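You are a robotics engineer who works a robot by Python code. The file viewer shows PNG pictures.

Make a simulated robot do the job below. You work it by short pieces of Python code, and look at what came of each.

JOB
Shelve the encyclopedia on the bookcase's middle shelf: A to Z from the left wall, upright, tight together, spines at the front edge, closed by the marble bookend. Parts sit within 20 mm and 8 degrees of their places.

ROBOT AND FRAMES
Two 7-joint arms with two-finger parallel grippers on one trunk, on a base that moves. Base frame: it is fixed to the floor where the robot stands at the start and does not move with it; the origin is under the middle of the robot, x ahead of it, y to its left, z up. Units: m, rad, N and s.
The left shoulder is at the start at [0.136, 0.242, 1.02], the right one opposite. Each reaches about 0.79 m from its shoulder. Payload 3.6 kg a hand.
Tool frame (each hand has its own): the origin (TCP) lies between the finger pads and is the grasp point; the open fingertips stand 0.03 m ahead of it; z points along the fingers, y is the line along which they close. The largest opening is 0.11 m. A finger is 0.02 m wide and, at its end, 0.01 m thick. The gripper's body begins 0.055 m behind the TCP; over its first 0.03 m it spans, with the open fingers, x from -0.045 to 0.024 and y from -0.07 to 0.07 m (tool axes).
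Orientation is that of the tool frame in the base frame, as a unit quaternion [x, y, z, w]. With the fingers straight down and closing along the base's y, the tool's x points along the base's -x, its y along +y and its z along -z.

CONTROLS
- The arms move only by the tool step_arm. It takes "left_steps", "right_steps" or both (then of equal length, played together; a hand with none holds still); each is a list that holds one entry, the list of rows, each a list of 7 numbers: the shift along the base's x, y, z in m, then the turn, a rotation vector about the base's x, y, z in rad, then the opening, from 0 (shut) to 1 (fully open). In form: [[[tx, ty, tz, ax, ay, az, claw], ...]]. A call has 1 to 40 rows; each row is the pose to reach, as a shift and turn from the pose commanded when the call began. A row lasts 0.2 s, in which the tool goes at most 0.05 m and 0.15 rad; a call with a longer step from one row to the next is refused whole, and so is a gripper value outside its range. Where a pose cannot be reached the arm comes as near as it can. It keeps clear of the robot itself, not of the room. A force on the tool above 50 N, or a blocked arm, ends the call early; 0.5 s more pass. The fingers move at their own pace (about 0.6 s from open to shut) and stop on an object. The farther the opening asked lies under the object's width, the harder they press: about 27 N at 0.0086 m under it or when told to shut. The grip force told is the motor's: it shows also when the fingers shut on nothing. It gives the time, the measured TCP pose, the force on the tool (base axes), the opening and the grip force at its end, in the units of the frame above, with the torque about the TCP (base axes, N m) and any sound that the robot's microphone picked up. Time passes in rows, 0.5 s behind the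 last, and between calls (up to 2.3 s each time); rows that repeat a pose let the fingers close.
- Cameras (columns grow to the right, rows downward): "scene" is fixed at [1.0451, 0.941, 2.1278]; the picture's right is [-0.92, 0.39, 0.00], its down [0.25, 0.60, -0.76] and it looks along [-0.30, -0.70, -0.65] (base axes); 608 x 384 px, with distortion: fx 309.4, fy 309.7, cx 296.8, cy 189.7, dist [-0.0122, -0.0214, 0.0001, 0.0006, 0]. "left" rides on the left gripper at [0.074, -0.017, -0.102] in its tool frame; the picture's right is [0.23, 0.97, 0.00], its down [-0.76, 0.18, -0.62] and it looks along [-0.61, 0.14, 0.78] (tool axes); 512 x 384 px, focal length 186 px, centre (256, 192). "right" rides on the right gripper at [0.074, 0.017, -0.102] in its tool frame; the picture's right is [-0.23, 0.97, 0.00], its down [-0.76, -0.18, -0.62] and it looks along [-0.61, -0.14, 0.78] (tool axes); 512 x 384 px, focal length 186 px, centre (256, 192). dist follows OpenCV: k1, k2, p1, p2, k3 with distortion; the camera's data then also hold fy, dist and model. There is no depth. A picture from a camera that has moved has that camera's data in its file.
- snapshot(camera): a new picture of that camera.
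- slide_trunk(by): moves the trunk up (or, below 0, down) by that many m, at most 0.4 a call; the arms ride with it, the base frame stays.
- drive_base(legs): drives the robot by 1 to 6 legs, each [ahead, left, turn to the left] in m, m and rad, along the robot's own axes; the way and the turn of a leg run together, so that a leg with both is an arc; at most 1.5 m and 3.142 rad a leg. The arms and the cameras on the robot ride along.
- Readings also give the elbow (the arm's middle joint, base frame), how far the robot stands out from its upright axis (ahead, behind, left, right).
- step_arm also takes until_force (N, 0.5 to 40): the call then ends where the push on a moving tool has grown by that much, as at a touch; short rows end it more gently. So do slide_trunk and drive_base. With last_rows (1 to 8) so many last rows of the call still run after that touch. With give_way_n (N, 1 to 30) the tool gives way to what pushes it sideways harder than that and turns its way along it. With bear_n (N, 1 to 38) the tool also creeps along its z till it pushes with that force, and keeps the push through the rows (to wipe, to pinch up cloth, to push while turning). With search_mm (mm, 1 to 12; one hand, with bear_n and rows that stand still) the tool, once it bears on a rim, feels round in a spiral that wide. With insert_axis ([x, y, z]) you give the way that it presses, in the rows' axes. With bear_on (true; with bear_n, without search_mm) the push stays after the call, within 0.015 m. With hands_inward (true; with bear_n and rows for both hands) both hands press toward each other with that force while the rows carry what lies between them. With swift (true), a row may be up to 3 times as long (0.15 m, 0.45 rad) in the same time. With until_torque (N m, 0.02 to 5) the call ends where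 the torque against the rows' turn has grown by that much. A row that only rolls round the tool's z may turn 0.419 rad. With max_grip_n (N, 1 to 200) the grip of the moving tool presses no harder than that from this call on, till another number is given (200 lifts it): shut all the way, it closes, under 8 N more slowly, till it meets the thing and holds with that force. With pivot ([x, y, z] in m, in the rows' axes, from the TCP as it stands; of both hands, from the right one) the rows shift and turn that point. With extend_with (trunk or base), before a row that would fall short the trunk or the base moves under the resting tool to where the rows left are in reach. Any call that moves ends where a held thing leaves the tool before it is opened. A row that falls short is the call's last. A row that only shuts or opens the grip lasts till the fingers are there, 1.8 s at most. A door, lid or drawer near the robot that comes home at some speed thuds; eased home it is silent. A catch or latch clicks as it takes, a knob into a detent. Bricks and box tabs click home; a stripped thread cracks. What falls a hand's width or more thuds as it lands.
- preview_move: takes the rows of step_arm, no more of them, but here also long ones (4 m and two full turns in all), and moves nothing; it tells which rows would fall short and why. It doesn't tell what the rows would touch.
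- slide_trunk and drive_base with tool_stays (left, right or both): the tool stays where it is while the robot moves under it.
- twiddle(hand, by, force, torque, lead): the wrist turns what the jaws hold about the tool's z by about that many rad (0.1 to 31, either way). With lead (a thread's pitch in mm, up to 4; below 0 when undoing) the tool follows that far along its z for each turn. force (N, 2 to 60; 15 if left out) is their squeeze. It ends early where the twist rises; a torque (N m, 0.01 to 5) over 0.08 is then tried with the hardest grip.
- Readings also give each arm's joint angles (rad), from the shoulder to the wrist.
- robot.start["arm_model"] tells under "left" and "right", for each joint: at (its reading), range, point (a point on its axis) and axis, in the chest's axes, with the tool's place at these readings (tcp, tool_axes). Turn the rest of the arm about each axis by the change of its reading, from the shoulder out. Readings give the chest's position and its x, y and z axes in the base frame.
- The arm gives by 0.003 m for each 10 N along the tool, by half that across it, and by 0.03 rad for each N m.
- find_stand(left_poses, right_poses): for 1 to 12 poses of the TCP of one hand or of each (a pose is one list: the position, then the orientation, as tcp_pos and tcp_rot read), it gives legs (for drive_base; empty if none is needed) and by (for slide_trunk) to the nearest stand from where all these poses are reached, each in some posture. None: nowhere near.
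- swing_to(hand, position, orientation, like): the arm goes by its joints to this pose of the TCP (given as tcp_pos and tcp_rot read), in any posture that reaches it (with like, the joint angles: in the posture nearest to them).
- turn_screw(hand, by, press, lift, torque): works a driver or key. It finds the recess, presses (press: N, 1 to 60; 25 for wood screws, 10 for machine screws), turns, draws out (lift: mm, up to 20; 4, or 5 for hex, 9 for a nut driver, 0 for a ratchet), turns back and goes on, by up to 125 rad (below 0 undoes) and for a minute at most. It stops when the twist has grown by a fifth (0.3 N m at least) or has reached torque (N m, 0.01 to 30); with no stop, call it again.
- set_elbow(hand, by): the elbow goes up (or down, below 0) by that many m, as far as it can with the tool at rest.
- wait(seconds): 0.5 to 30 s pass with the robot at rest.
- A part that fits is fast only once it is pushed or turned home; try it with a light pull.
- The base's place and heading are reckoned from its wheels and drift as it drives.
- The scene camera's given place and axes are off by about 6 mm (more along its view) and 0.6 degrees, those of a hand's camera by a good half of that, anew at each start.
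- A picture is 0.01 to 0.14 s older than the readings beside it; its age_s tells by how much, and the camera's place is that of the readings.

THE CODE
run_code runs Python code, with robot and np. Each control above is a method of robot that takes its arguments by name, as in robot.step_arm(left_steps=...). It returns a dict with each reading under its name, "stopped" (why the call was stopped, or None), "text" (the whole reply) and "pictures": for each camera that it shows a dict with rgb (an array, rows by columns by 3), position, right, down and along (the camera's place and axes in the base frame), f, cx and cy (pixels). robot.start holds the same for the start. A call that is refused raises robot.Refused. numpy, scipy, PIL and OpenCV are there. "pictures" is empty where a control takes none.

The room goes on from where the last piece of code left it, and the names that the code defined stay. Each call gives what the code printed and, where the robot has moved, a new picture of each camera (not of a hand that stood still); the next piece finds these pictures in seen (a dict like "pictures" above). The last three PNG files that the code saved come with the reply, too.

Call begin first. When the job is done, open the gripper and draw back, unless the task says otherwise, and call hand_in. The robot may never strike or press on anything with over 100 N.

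Request:
begin()

```text
The code runs in /workdir/runs/start0.
time_s: 0.0
left_tcp_pos: [0.3714, 0.3977, 1.0145]
left_tcp_rot: [-0.001, 1.0, -0.001, 0.0]
left_wrist_force: [0.4, -0.7, -0.1]
left_torque: [-0.01, 0.01, 0.01]
left_finger_gap: 0.1102
left_grip_force: 0.0
left_joint angles: [0.675, 2.33, -0.133, 2.152, 2.84, -1.7, 0.85]
left_elbow: [0.0921, 0.4696, 1.2286]
right_tcp_pos: [0.4116, -0.0026, 1.0031]
right_tcp_rot: [0.0, 1.0, 0.0, 0.001]
right_wrist_force: [0.5, 0.3, 0.0]
right_torque: [0.0, 0.0, 0.01]
right_finger_gap: 0.1102
right_grip_force: 0.0
right_joint angles: [2.363, 0.248, -1.468, 1.871, -1.744, 2.004, -2.142]
right_elbow: [0.4117, -0.2874, 1.1612]
trunk travel left (down, up): [-0.14, 0.623]
robot x, y, heading: [-0.0018, -0.0008, 0.0]
stands out: [0.489, 0.311, 0.546, 0.343]
chest position: [0.1179, 0.0003, 1.026]
chest axes: [[0.9453, -0.0001, -0.3263], [0.0, 1.0, -0.0002], [0.3263, 0.0002, 0.9453]]
at 0 s; pictures: scene, right, left
```

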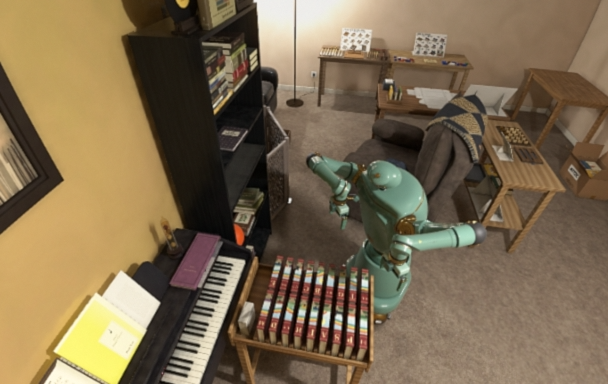

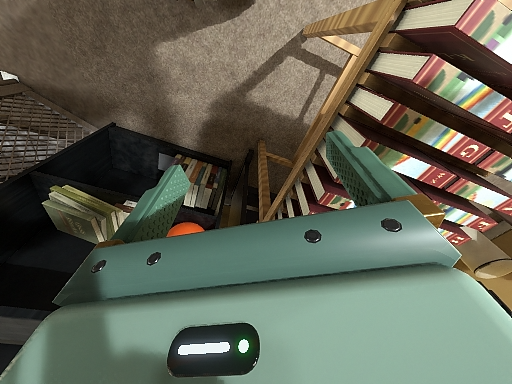

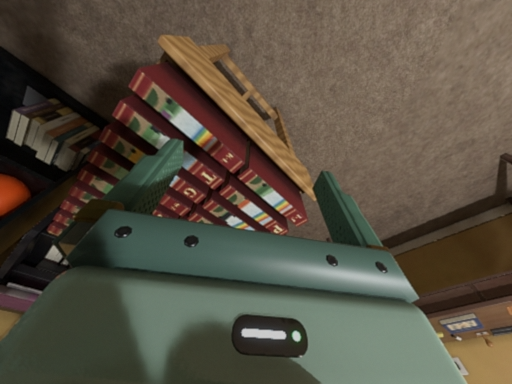

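```python
from PIL import Image
import cv2, json
S=robot.start
print(S.keys())
for k,v in S['pictures'].items():
    print(k,{a:(b if a!='rgb' else b.shape) for a,b in v.items()})
print(S['arm_model'])
def up(img,name,s=3,box=None):
    im=Image.fromarray(img)
    if box: im=im.crop(box)
    im=im.resize((int(im.width*s),int(im.height*s)),Image.LANCZOS); im.save(name)
up(S['pictures']['scene']['rgb'],'a.png',3)
up(S['pictures']['scene']['rgb'],'b.png',7,(215,235,395,384))
up(S['pictures']['scene']['rgb'],'c.png',5,(120,0,320,280))
```

```text
dict_keys(['stopped', 'text', 'time_s', 'left_tcp_pos', 'left_tcp_rot', 'left_wrist_force', 'left_torque', 'left_finger_gap', 'left_grip_force', 'left_joint angles', 'left_elbow', 'right_tcp_pos', 'right_tcp_rot', 'right_wrist_force', 'right_torque', 'right_finger_gap', 'right_grip_force', 'right_joint angles', 'right_elbow', 'trunk travel left (down, up)', 'robot x, y, heading', 'stands out', 'chest position', 'chest axes', 'pictures', 'arm_model'])
scene {'position': array([1.0451, 0.941 , 2.1278]), 'right': array([-0.9209,  0.3898,  0.    ]), 'down': array([ 0.253 ,  0.5977, -0.7607]), 'along': array([-0.2966, -0.7005, -0.6491]), 'f': 309.4, 'cx': 296.8, 'cy': 189.7, 'fy': 309.7, 'dist': array([-0.0122, -0.0214,  0.0001,  0.0006,  0.    ]), 'model': 'radial', 'age_s': 0.024, 'rgb': (384, 608, 3)}
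right {'position': array([0.3376, 0.0165, 1.104 ]), 'right': array([ 0.2267,  0.9739, -0.0026]), 'down': array([ 0.7618, -0.1757,  0.6235]), 'along': array([ 0.6068, -0.1434, -0.7818]), 'f': 186.3, 'cx': 256.0, 'cy': 192.0, 'age_s': 0.044, 'rgb': (384, 512, 3)}
left {'position': array([0.2973, 0.3811, 1.1162]), 'right': array([-2.292e-01,  9.734e-01,  1.000e-04]), 'down': array([0.7611, 0.1791, 0.6234]), 'along': array([ 0.6068,  0.143 , -0.7819]), 'f': 186.3, 'cx': 256.0, 'cy': 192.0, 'age_s': 0.029, 'rgb': (384, 512, 3)}
{'left': {'at': [0.67614, 2.33019, -0.13334, 2.15164, 2.84, -1.70065, 0.85015], 'range': [[-1.15192, 2.96706], [-0.40143, 2.56563], [-2.56563, 2.56563], [0.03491, 2.51327], [-2.86234, 2.86234], [-2.86234, 2.86234], [-3.00197, 3.00197]], 'point': [[0.0193, 0.1735, 0.0001], [0.0193, 0.2415, 0.0002], [-0.0211, 0.3094, 0.0504], [-0.091, 0.4705, 0.1836], [-0.0022, 0.46, 0.2203], [0.1806, 0.397, 0.2519], [0.1986, 0.3971, 0.1999]], 'axis': [[0.0001, -1.0, -0.0002], [0.7796, -0.0001, 0.6263], [0.4313, -0.7251, -0.5368], [0.3465, 0.6825, -0.6435], [-0.9331, 0.3215, -0.1615], [-0.7781, -0.5724, 0.2588], [-0.3279, -0.001, 0.9447]], 'slides': [False, False, False, False, False, False, False], 'tcp': [0.2429, 0.3972, 0.0724], 'tool_axes': [[-0.9447, -0.0008, -0.3279], [-0.0011, 1.0, 0.0006], [0.3279, 0.001, -0.9447]]}, 'right': {'at': [2.36265, 0.24714, -1.4673, 1.87152, -1.74306, 2.00346, -2.14152], 'range': [[-1.15192, 2.96706], [-0.40143, 2.56563], [-2.56563, 2.56563], [0.03491, 2.51327], [-2.86234, 2.86234], [-2.86234, 2.86234], [-3.00197, 3.00197]], 'point': [[0.0193, -0.1738, 0.0001], [0.0193, -0.2419, 0.0001], [0.083, -0.2648, 0.0647], [0.2346, -0.2901, 0.2227], [0.2443, -0.197, 0.2468], [0.223, -0.0024, 0.2527], [0.241, -0.0024, 0.2007]], 'axis': [[0.0001,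 -1.0, -0.0002], [0.7121, 0.0001, -0.7021], [0.6808, -0.2446, 0.6904], [-0.726, -0.1003, 0.6803], [-0.1088, 0.9936, 0.0303], [-0.526, 0.4674, -0.7105], [0.326, -0.0001, -0.9454]], 'slides': [False, False, False, False, False, False, False], 'tcp': [0.285, -0.0024, 0.0731], 'tool_axes': [[-0.9454, -0.0004, -0.326], [-0.0004, 1.0, -0.0002], [0.326, -0.0001, -0.9454]]}}
at 0 s; pictures: a.png, b.png, c.png
```

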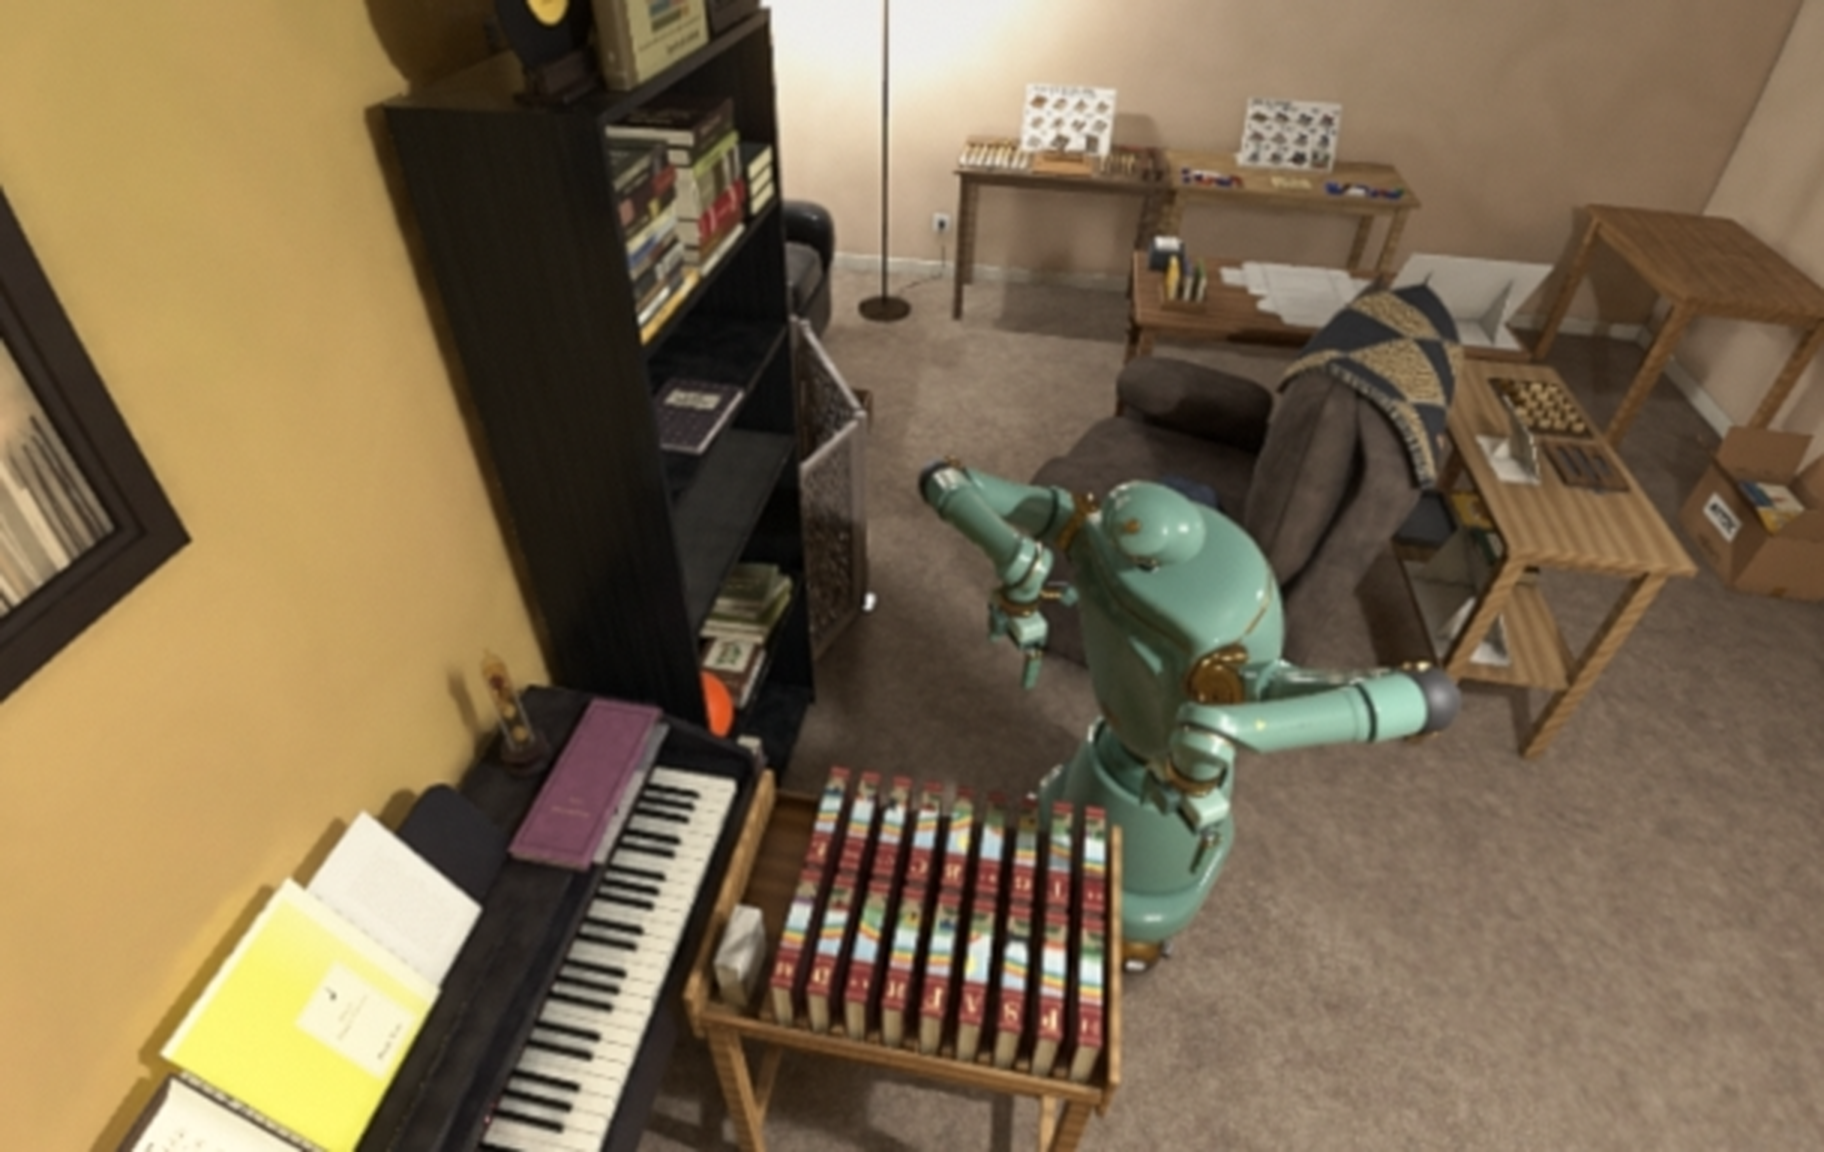

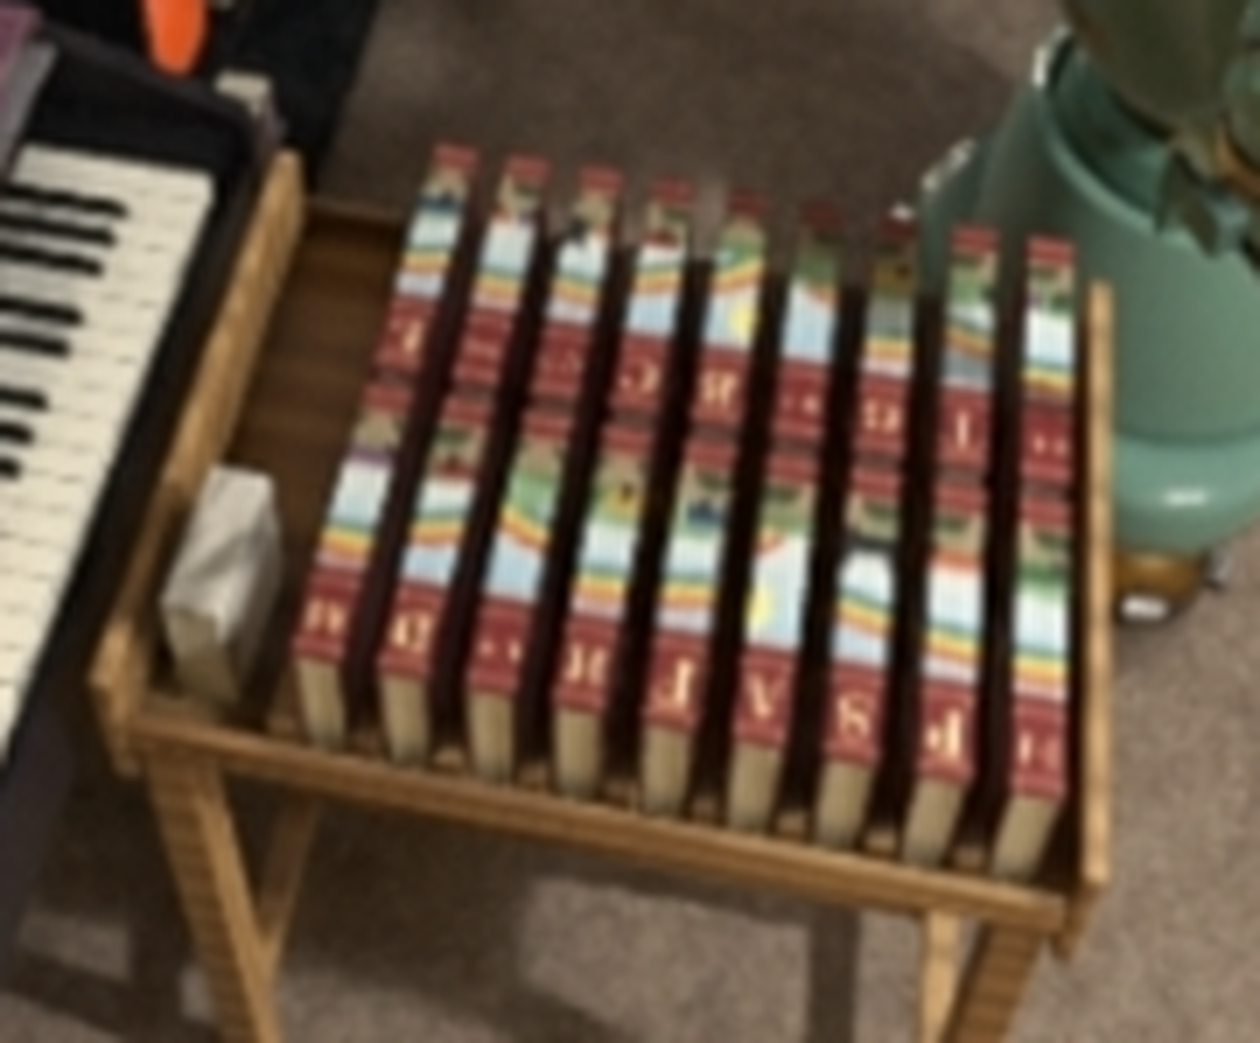

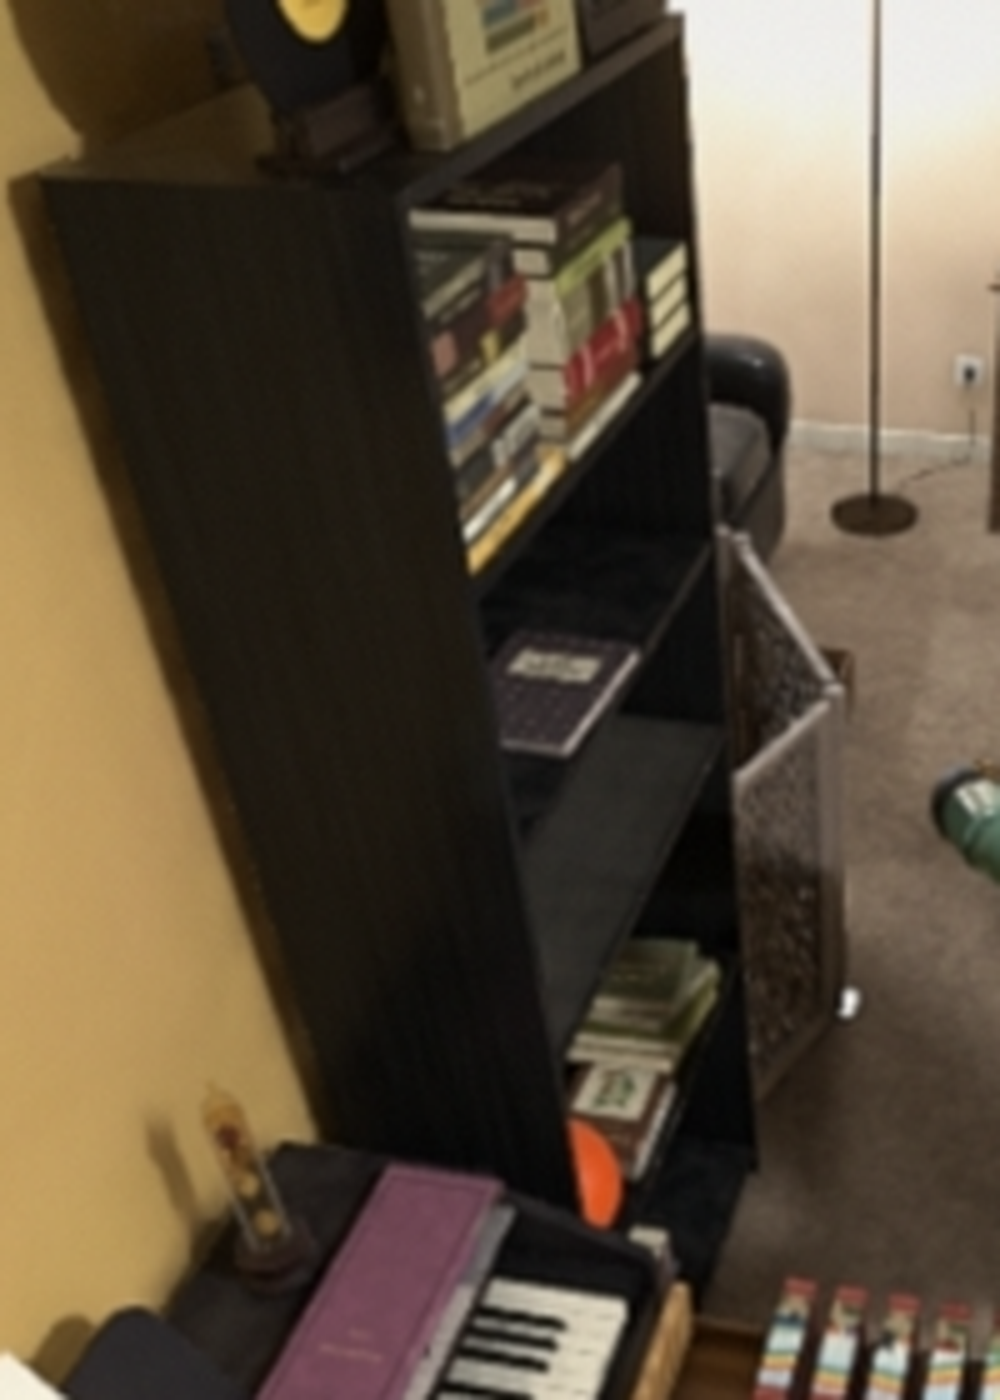

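```python
import time
from scipy.spatial.transform import Rotation as Rot
np.set_printoptions(precision=4,suppress=True,linewidth=160)
def ray(c,u,v):
    if 'dist' in c:
        K=np.array([[c['f'],0,c['cx']],[0,c['fy'],c['cy']],[0,0,1]])
        x,y=cv2.undistortPoints(np.array([[[u,v]]],float),K,np.array(c['dist']))[0,0]
    else:
        x=(u-c['cx'])/c['f'];y=(v-c['cy'])/c['f']
    d=np.array(c['along'])+x*np.array(c['right'])+y*np.array(c['down'])
    return np.array(c['position']),d/np.linalg.norm(d)
def hit(c,u,v,ax,val):
    p,d=ray(c,u,v); return p+d*(val-p[ax])/d[ax]
def proj(c,P):
    P=np.atleast_2d(P)-c['position']
    z=P@c['along'];x=P@c['right']/z;y=P@c['down']/z
    if 'dist' in c:
        k1,k2,p1,p2,k3=c['dist'];r2=x*x+y*y
        f=1+k1*r2+k2*r2*r2
        x,y=x*f+2*p1*x*y+p2*(r2+2*x*x),y*f+p1*(r2+2*y*y)+2*p2*x*y
    return np.c_[c['cx']+c['f']*x,c['cy']+c.get('fy',c['f'])*y]
def tri(obs):
    A=np.zeros((3,3));b=np.zeros(3)
    for c,u,v in obs:
        p,d=ray(c,u,v);M=np.eye(3)-np.outer(d,d);A+=M;b+=M@p
    X=np.linalg.solve(A,b)
    return X,[np.round(proj(c,X)[0]-[u,v],1) for c,u,v in obs]
sc=S['pictures']['scene']
print('far bottom front',hit(sc,813/3,697/3,2,0))
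P=hit(sc,813/3,697/3,2,0)
for n,(u,v) in dict(top=(770/3,12/3),s4=(120+695/5,335/5),s3=(120+712/5,540/5),s2=(120+725/5,728/5),s1=(120+735/5,965/5)).items():
    print(n,hit(sc,u,v,1,P[1]),hit(sc,u,v,0,P[0]))
for z in (1.7,1.75,1.8,1.85):
    print(z,hit(sc,602/3,117/3,2,z),hit(sc,770/3,12/3,2,z),hit(sc,387/3,107/3,2,z))
L=S['pictures']['left'];Rr=S['pictures']['right']
up(L['rgb'],'a.png',3);up(Rr['rgb'],'b.png',3)
```

```text
far bottom front [ 0.5231 -0.8957  0.    ]
top [ 0.5023 -0.8957  1.8155] [ 0.5231 -0.8251  1.8275]
s4 [ 0.5156 -0.8957  1.4817] [ 0.5231 -0.8695  1.4909]
s3 [ 0.5138 -0.8957  1.2151] [ 0.5231 -0.8634  1.2311]
s2 [ 0.5159 -0.8957  0.9251] [ 0.5231 -0.8705  0.9416]
s1 [ 0.5301 -0.8957  0.4781] [ 0.5231 -0.9203  0.456 ]
1.7 [ 0.8403 -0.7862  1.7   ] [ 0.3015 -1.575   1.7   ] [ 1.1785 -1.0212  1.7   ]
1.75 [ 0.8643 -0.5843  1.75  ] [ 0.3884 -1.2809  1.75  ] [ 1.1629 -0.7919  1.75  ]
1.8 [ 0.8882 -0.3824  1.8   ] [ 0.4753 -0.9868  1.8   ] [ 1.1473 -0.5626  1.8   ]
1.85 [ 0.9121 -0.1806  1.85  ] [ 0.5622 -0.6928  1.85  ] [ 1.1317 -0.3332  1.85  ]
at 0 s; pictures: a.png, b.png
```

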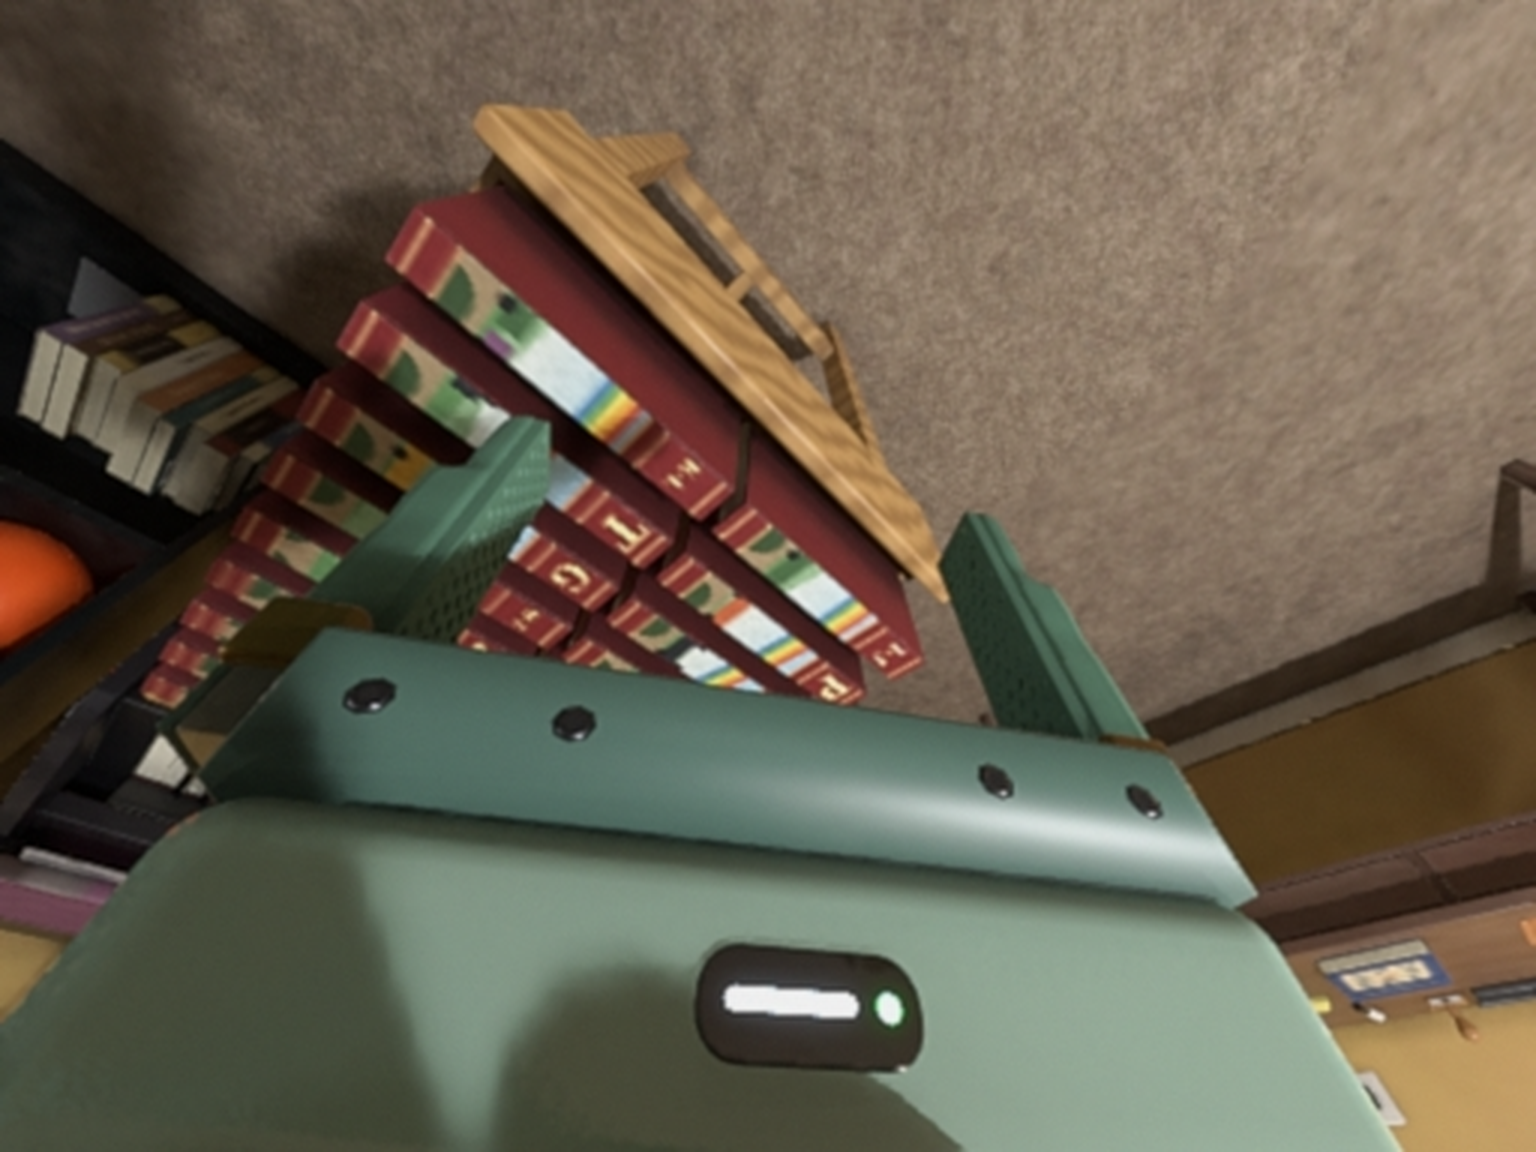

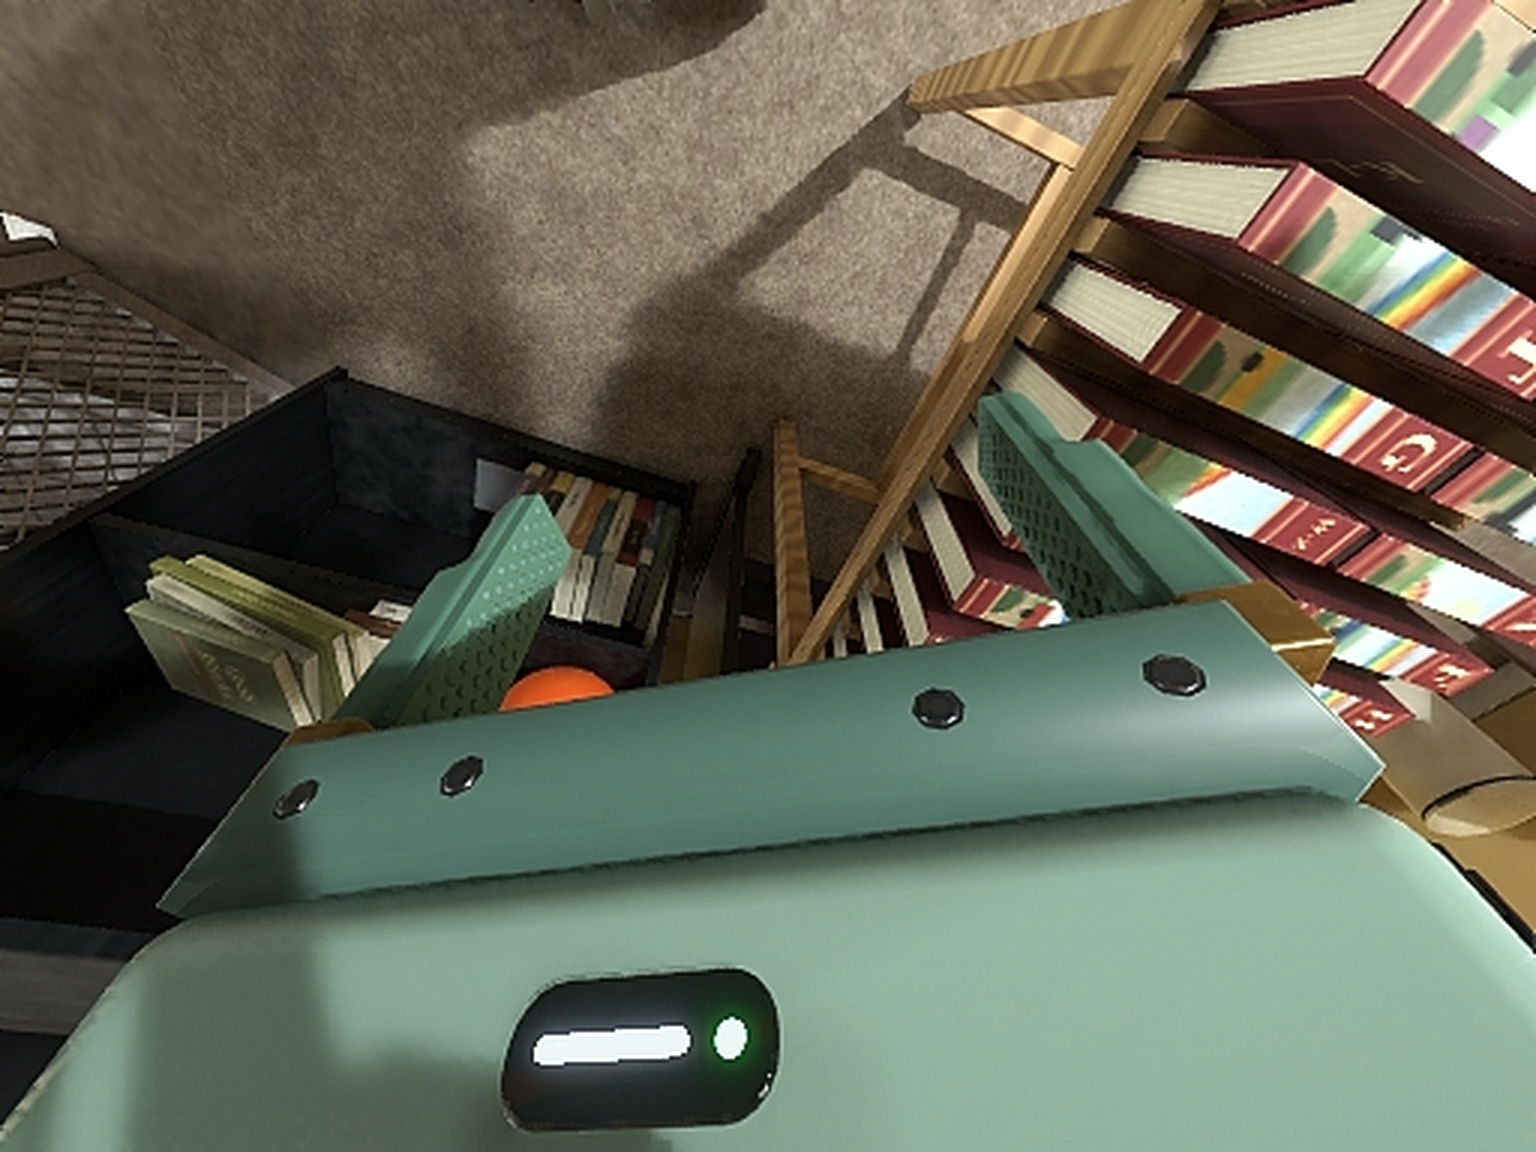

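```python
print(tri([(sc,813/3,697/3),(Rr,343/3,372/3)]))
a=hit(Rr,343/3,372/3,2,0);b=hit(Rr,693/3,485/3,2,0);print(a,b,np.linalg.norm(a-b),np.degrees(np.arctan2(*(b-a)[[1,0]])))
def sb(u,v): return (sc,215+u/7,235+v/7)
print(tri([sb(1030,237),(L,387/3,262/3),(Rr,1365/3,80/3)]))
print(tri([sb(997,232),(L,362/3,302/3),(Rr,1302/3,160/3)]))
print(tri([sb(955,229),(L,337/3,345/3),(Rr,1240/3,240/3)]))
print(tri([sb(1065,797),(L,924/3,660/3)]))
z=0.86
for z in (0.84,0.86,0.88):
  print(z,[hit(*sb(u,v),2,z)[:2] for u,v in [(1072,240),(435,145),(297,655),(1065,797)]])
```

```text
(array([ 0.5153, -0.9168, -0.0335]), [array([0.3, 0.6]), array([-0.9,  0.5])])
[ 0.5089 -0.882   0.    ] [ 0.9032 -0.2904  0.    ] 0.7108577657365598 56.31794499323743
(array([0.3808, 0.2266, 0.831 ]), [array([ 1.6, -0.5]), array([ 1.5, -0.4]), array([-7.7, 10.4])])
(array([0.4009, 0.2131, 0.8309]), [array([ 1.4, -0.5]), array([ 2.1, -0.5]), array([-6. ,  8.3])])
(array([0.4256, 0.1977, 0.8293]), [array([ 1.5, -0.7]), array([3.3, 0. ]), array([-5.6,  7.3])])
(array([0.5745, 0.565 , 0.8272]), [array([0.5, 0.3]), array([-0.8,  0.2])])
0.84 [array([0.3682, 0.2448]), array([ 0.753 , -0.0078]), array([0.9607, 0.3158]), array([0.5802, 0.5672])]
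0.86 [array([0.3787, 0.2557]), array([0.7575, 0.0069]), array([0.962 , 0.3255]), array([0.5874, 0.573 ])]
0.88 [array([0.3892, 0.2665]), array([0.762 , 0.0216]), array([0.9633, 0.3352]), array([0.5947, 0.5788])]
at 0 s; pictures: none, as the robot has not moved
```

```python
TH=np.radians(-33.5)
def Rz(a): return Rot.from_euler('z',a).as_matrix()
RB=Rz(TH)   # room->base
def toR(p): return np.array(p)@RB
def toB(p): return np.array(p)@RB.T
def ortho(c,o,ex,ey,w,h,res):
    # picture: column along ex, row along ey, from origin o (base coords)
    U,V=np.meshgrid(np.arange(int(w/res))*res,np.arange(int(h/res))*res)
    P=np.array(o)+U[...,None]*np.array(ex)+V[...,None]*np.array(ey)
    q=proj(c,P.reshape(-1,3)).reshape(*U.shape,2).astype(np.float32)
    zz=((P-c['position'])@c['along'])
    q[zz<=0.01]=-10
    return cv2.remap(c['rgb'],q[...,0],q[...,1],cv2.INTER_CUBIC)
def grid(im,x0,y0,res,step,sx=1,sy=1,col=(0,255,255)):
    im=im.copy();H,W=im.shape[:2]
    for k in range(-200,200):
        u=(k*step-x0)*sx/res
        if 0<=u<W: cv2.line(im,(int(u),0),(int(u),H),col,1);cv2.putText(im,'%.2f'%(k*step),(int(u)+2,12),0,0.4,(255,255,0),1)
        v=(k*step-y0)*sy/res
        if 0<=v<H: cv2.line(im,(0,int(v)),(W,int(v)),col,1);cv2.putText(im,'%.2f'%(k*step),(2,int(v)-2),0,0.4,(255,255,0),1)
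    return im
im=ortho(sc,toB([1.4,1.2,0]),toB([0,-1,0]),toB([-1,0,0]),2.8,2.4,0.0025)
Image.fromarray(grid(im,1.2,1.4,0.0025,0.2,-1,-1)).save('a.png')
for u,v in [(919,95),(787,422)]: print('cart legs',toR(hit(Rr,u/3,v/3,2,0)))
for u,v in [(680,142),(830,325)]: print('cart legs',toR(hit(L,u/3,v/3,2,0)))
print(toR(tri([(L,480/3,120/3),(sc,1117/3,828/3)])[0]),toR(tri([(L,945/3,598/3),(sc,1113/3,1083/3)])[0]))
```

```text
cart legs [0.1559 0.3949 0.    ]
cart legs [0.7025 0.3989 0.    ]
cart legs [0.1484 0.3973 0.    ]
cart legs [0.1486 0.7704 0.    ]
[0.1389 0.381  0.7549] [0.1412 0.806  0.7616]
at 0 s; pictures: a.png
```

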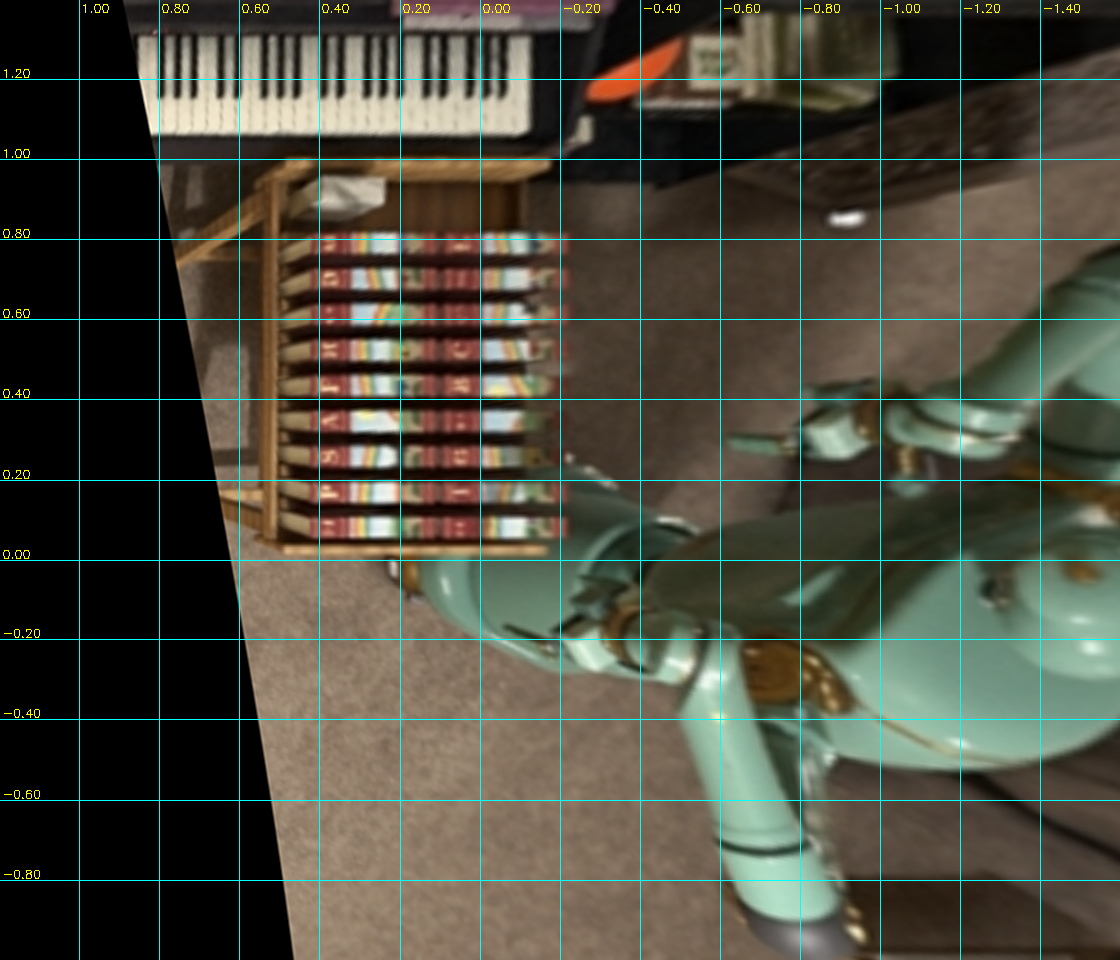

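```python
st=dict(S)
LOG=[]
def upd(r,show=True):
    global st
    for k,v in r.items():
        if k not in('pictures',): st[k]=v
    LOG.append({k:v for k,v in r.items() if k!='pictures'})
    if r.get('stopped'): print('STOPPED:',r['stopped'])
    for k in r:
        if 'sound' in k.lower() or 'heard' in k.lower(): print('SOUND',k,r[k])
    return r
def pose(h): return np.array(st[h+'_tcp_pos']),Rot.from_quat(st[h+'_tcp_rot']).as_matrix()
r=upd(robot.slide_trunk(by=0.2))
print(r['text'])
```

```text
time_s: 3.0
left_tcp_pos: [0.3711, 0.3978, 1.2139]
left_tcp_rot: [0.0, 1.0, 0.001, 0.001]
left_wrist_force: [0.0, 0.6, 0.3]
left_torque: [-0.02, 0.03, -0.03]
left_finger_gap: 0.1102
left_grip_force: 0.1
left_joint angles: [0.119, 2.409, 0.023, 1.925, 2.843, -1.578, 0.728]
left_elbow: [0.092, 0.4505, 1.4562]
right_tcp_pos: [0.4128, -0.0015, 1.2011]
right_tcp_rot: [0.001, 1.0, -0.002, -0.003]
right_wrist_force: [-0.6, -0.4, -0.5]
right_torque: [0.0, 0.01, 0.0]
right_finger_gap: 0.1102
right_grip_force: 0.1
right_joint angles: [2.239, 0.209, -1.696, 1.611, -1.632, 1.89, -2.386]
right_elbow: [0.3289, -0.2794, 1.3825]
trunk travel left (down, up): [-0.34, 0.423]
robot x, y, heading: [-0.0017, -0.0008, 0.0]
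stands out: [0.473, 0.311, 0.523, 0.337]
chest position: [0.0431, -0.0004, 1.2241]
chest axes: [[0.9931, -0.0001, -0.117], [0.0001, 1.0, -0.0002], [0.117, 0.0002, 0.9931]]
at 3 s; pictures: scene, right, left
```

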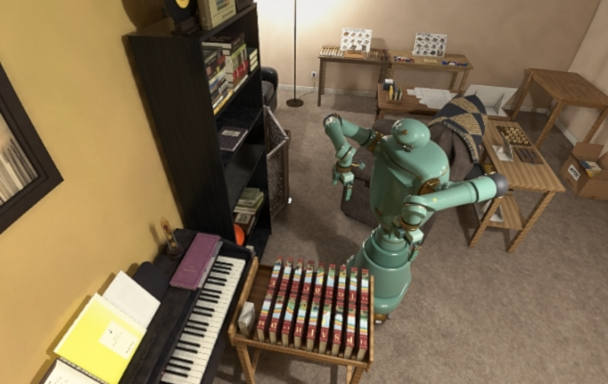

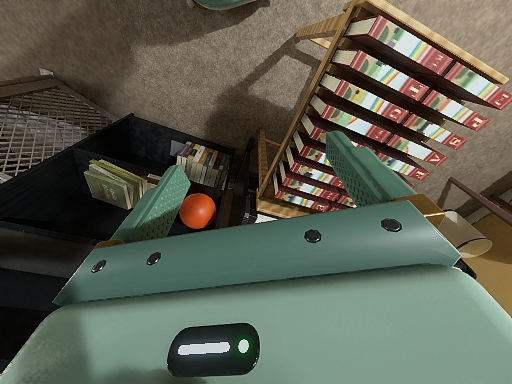

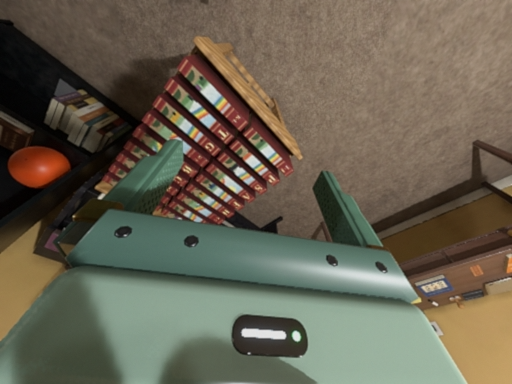

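```python
AM=S['arm_model']
def _rot(a,t):
    K=np.array([[0,-a[2],a[1]],[a[2],0,-a[0]],[-a[1],a[0],0]]);return np.eye(3)+np.sin(t)*K+(1-np.cos(t))*K@K
for h in AM:
    m=AM[h];m['_ax']=[np.array(a)/np.linalg.norm(a) for a in m['axis']];m['_pt']=np.array(m['point']);m['_at']=np.array(m['at']);m['_rg']=np.array(m['range'])
    U,_,Vt=np.linalg.svd(np.array(m['tool_axes']).T);m['_R']=U@Vt
def fkc(h,q):
    m=AM[h];R=np.eye(3);t=np.zeros(3);pts=[];axs=[]
    for i in range(7):
        p=m['_pt'][i];a=m['_ax'][i]
        pts.append(R@p+t);axs.append(R@a)
        Ri=_rot(a,q[i]-m['_at'][i]);t=R@(p-Ri@p)+t;R=R@Ri
    return R@np.array(m['tcp'])+t,R@m['_R'],np.array(pts),np.array(axs)
def chest(): return np.array(st['chest position']),np.array(st['chest axes']).T
def fk(h,q,ch=None):
    c,C=ch or chest();p,R,pts,axs=fkc(h,q);return c+C@p,C@R,c+pts@C.T
def ik(h,P,R,q0,ch=None,it=80,mid=0.0,marg=0.03):
    c,C=ch or chest();P=C.T@(np.array(P)-c);R=C.T@R;q=np.array(q0,float);rg=AM[h]['_rg']
    for k in range(it):
        p,Rc,pts,axs=fkc(h,q)
        e=np.r_[P-p,0.3*Rot.from_matrix(R@Rc.T).as_rotvec()]
        n=np.linalg.norm(e)
        if n<2e-5 and (mid==0 or k>it*0.6): break
        J=np.r_[np.cross(axs,p-pts).T,0.3*axs.T]
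        Ji=J.T@np.linalg.inv(J@J.T+1e-4*np.eye(6))
        dq=Ji@e
        if mid and k<it*0.6:
            x=(q-rg.mean(1))/(rg[:,1]-rg[:,0])*2
            dq+=(np.eye(7)-Ji@J)@(-mid*x**3)
        s=np.abs(dq).max()
        if s>0.3:dq*=0.3/s
        q=np.clip(q+dq,rg[:,0]+marg,rg[:,1]-marg)
    return q,n
for h in('left','right'):
    p,R,_=fk(h,st[h+'_joint angles']);print(p-pose(h)[0],Rot.from_matrix(R@pose(h)[1].T).as_rotvec())
def rows_to(h,way,op=None,vs=0.04,ws=0.12,hold=0):
    # way: list of (P,R[,open]) in base frame; returns rows relative to the current pose
    p0,R0=pose(h);p,R=p0,R0;rows=[]
    o=op if op is not None else OPEN[h]
    for w in way:
        P,Q=np.array(w[0]),w[1]
        if len(w)>2 and w[2] is not None:o=w[2]
        rv=Rot.from_matrix(Q@R.T).as_rotvec()
        n=max(1,int(np.ceil(max(np.linalg.norm(P-p)/vs,np.linalg.norm(rv)/ws))))
        for i in range(1,n+1):
            Ri=Rot.from_rotvec(rv*i/n).as_matrix()@R
            rows.append([*(p+(P-p)*i/n-p0),*Rot.from_matrix(Ri@R0.T).as_rotvec(),o])
        p,R=P,Q
    rows+= [rows[-1]]*hold
    return [[float(x) for x in r] for r in rows],o
OPEN={'left':1.0,'right':1.0}
def go(h,way,op=None,vs=0.04,ws=0.12,hold=0,**kw):
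    rows,o=rows_to(h,way,op,vs,ws,hold)
    r=upd(robot.step_arm(**{h+'_steps':[rows]},**kw));OPEN[h]=o
    p,R=pose(h)
    e=np.linalg.norm(p-way[-1][0]);ea=np.linalg.norm(Rot.from_matrix(R@way[-1][1].T).as_rotvec())
    if (e>0.004 or ea>0.03) and 'until_force' not in kw: print('  off target',h,round(e,4),round(ea,3))
    return r
def prev(h,way,op=None):
    rows,o=rows_to(h,way,op);return robot.preview_move(**{h+'_steps':[rows]})['text']
def frame(z,x):
    z=np.array(z,float);z/=np.linalg.norm(z);x=np.array(x,float);x-=z*(x@z);x/=np.linalg.norm(x);return np.c_[x,np.cross(z,x),z]
Rl=RB@frame([np.cos(0.6),0,-np.sin(0.6)],[0,0,-1])
way=[(toB([0.50,-0.05,1.2]),Rl)]
print(prev('right',way))
```

```text
[ 0.0011 -0.001   0.0016] [ 0.0021 -0.0029  0.0016]
[-0.0007 -0.0009  0.0002] [0.0011 0.0011 0.0031]
right hand would fall short: row 9, 10 (row 9: joint 4 at its end (1 is at the shoulder); short by 0.022 m and 0.07 rad; the last pose is in reach with the trunk moved by -0.1 m; with extend_with the robot looks for a place from which the rows are in reach)
at 3 s; pictures: scene
```

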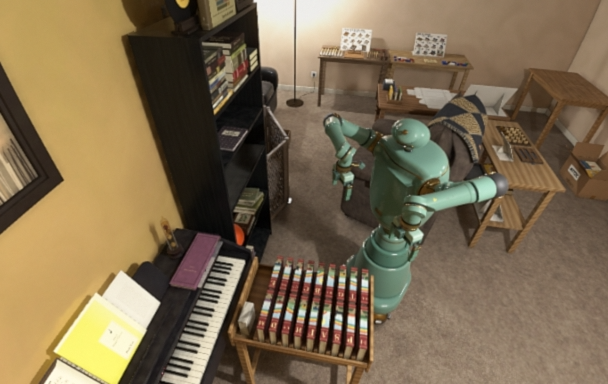

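```python
way=[(toB([0.62,-0.05,1.12]),Rl)]
print(prev('right',way))
r=go('right',way)
V={}
V['r1']=robot.snapshot(camera='right')['pictures']['right']
def bright(img,g=0.55): return (255*(img/255.)**g).astype(np.uint8)
up(bright(V['r1']['rgb'])[::-1,::-1].copy(),'a.png',3)
```

```text
right hand would fall short: row 10 (row 10: joint 3, 5 at its end (1 is at the shoulder); short by 0.007 m and 0.017 rad; another posture of the arm reaches the last pose; with extend_with the robot looks for a place from which the rows are in reach)
  off target right 0.0081 0.021
at 6 s; pictures: scene, right, a.png
```

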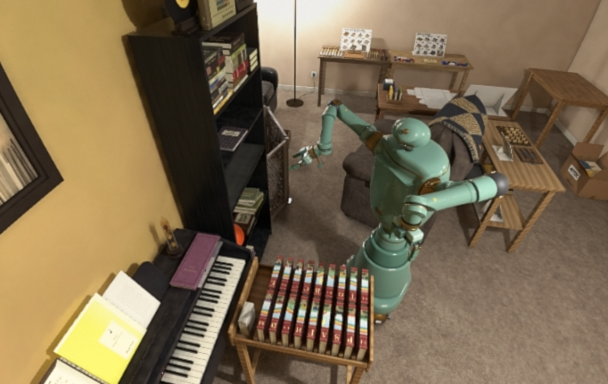

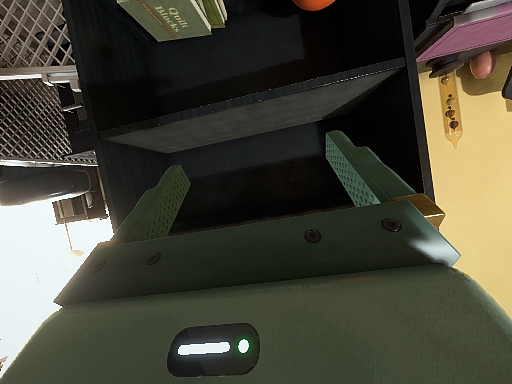

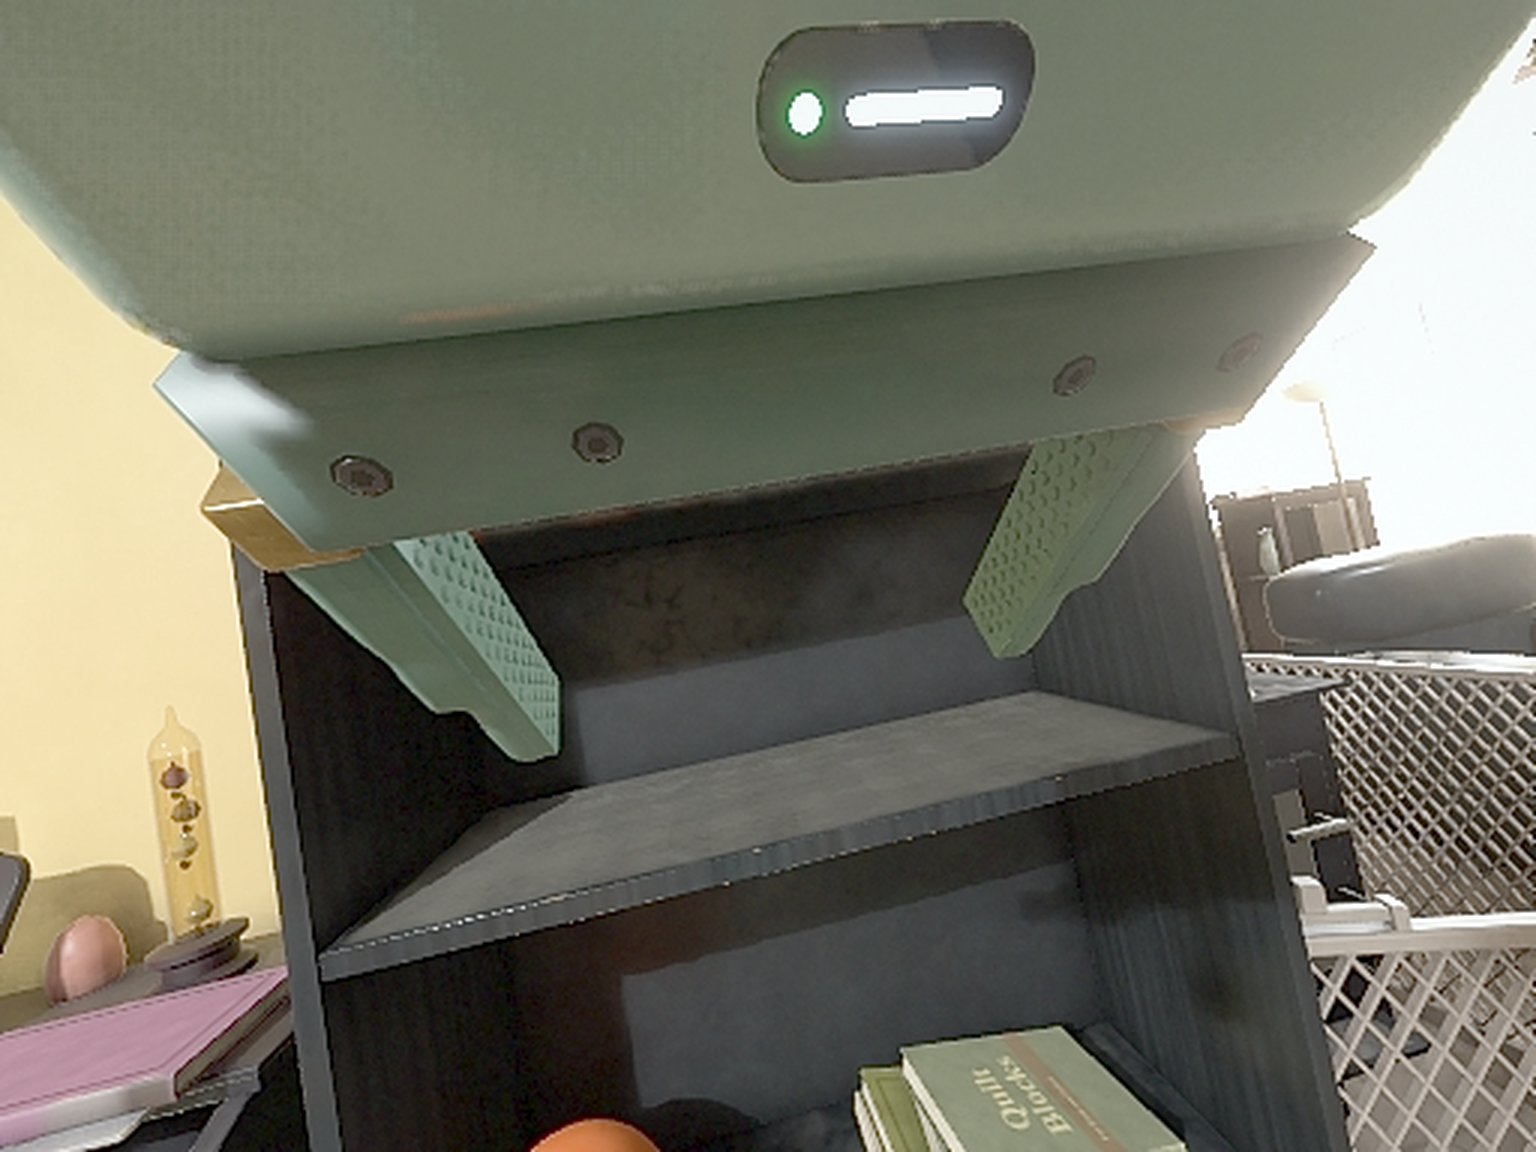

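```python
def fl(u,v): return (512-u/3-0.5,384-v/3-0.5)
c=V['r1']
for n,(u,v) in dict(FL=(322,955),FR=(1240,738),BL=(490,812),BR=(1035,690)).items():
    p,d=ray(c,*fl(u,v));p=toR(p);d=toR(d)
    print(n,p+d*(0.912-p[0])/d[0],p+d*(0.92-p[2])/d[2])
way=[(toB([0.60,-0.15,1.30]),RB@frame([np.cos(0.75),0,-np.sin(0.75)],[0,0,-1]))]
print(prev('right',way))
r=go('right',way)
V['r2']=robot.snapshot(camera='right')['pictures']['right']
up(bright(V['r2']['rgb'])[::-1,::-1].copy(),'a.png',3)
```

```text
FL [0.912  0.2568 0.9421] [0.9643 0.2921 0.92  ]
FR [ 0.912  -0.4529  0.9383] [ 0.9543 -0.495   0.92  ]
BL [0.912  0.1381 1.0109] [1.2601 0.2759 0.92  ]
BR [ 0.912  -0.2822  1.013 ] [ 1.2751 -0.4979  0.92  ]
every row is in reach
at 7 s; pictures: scene, right, a.png
```

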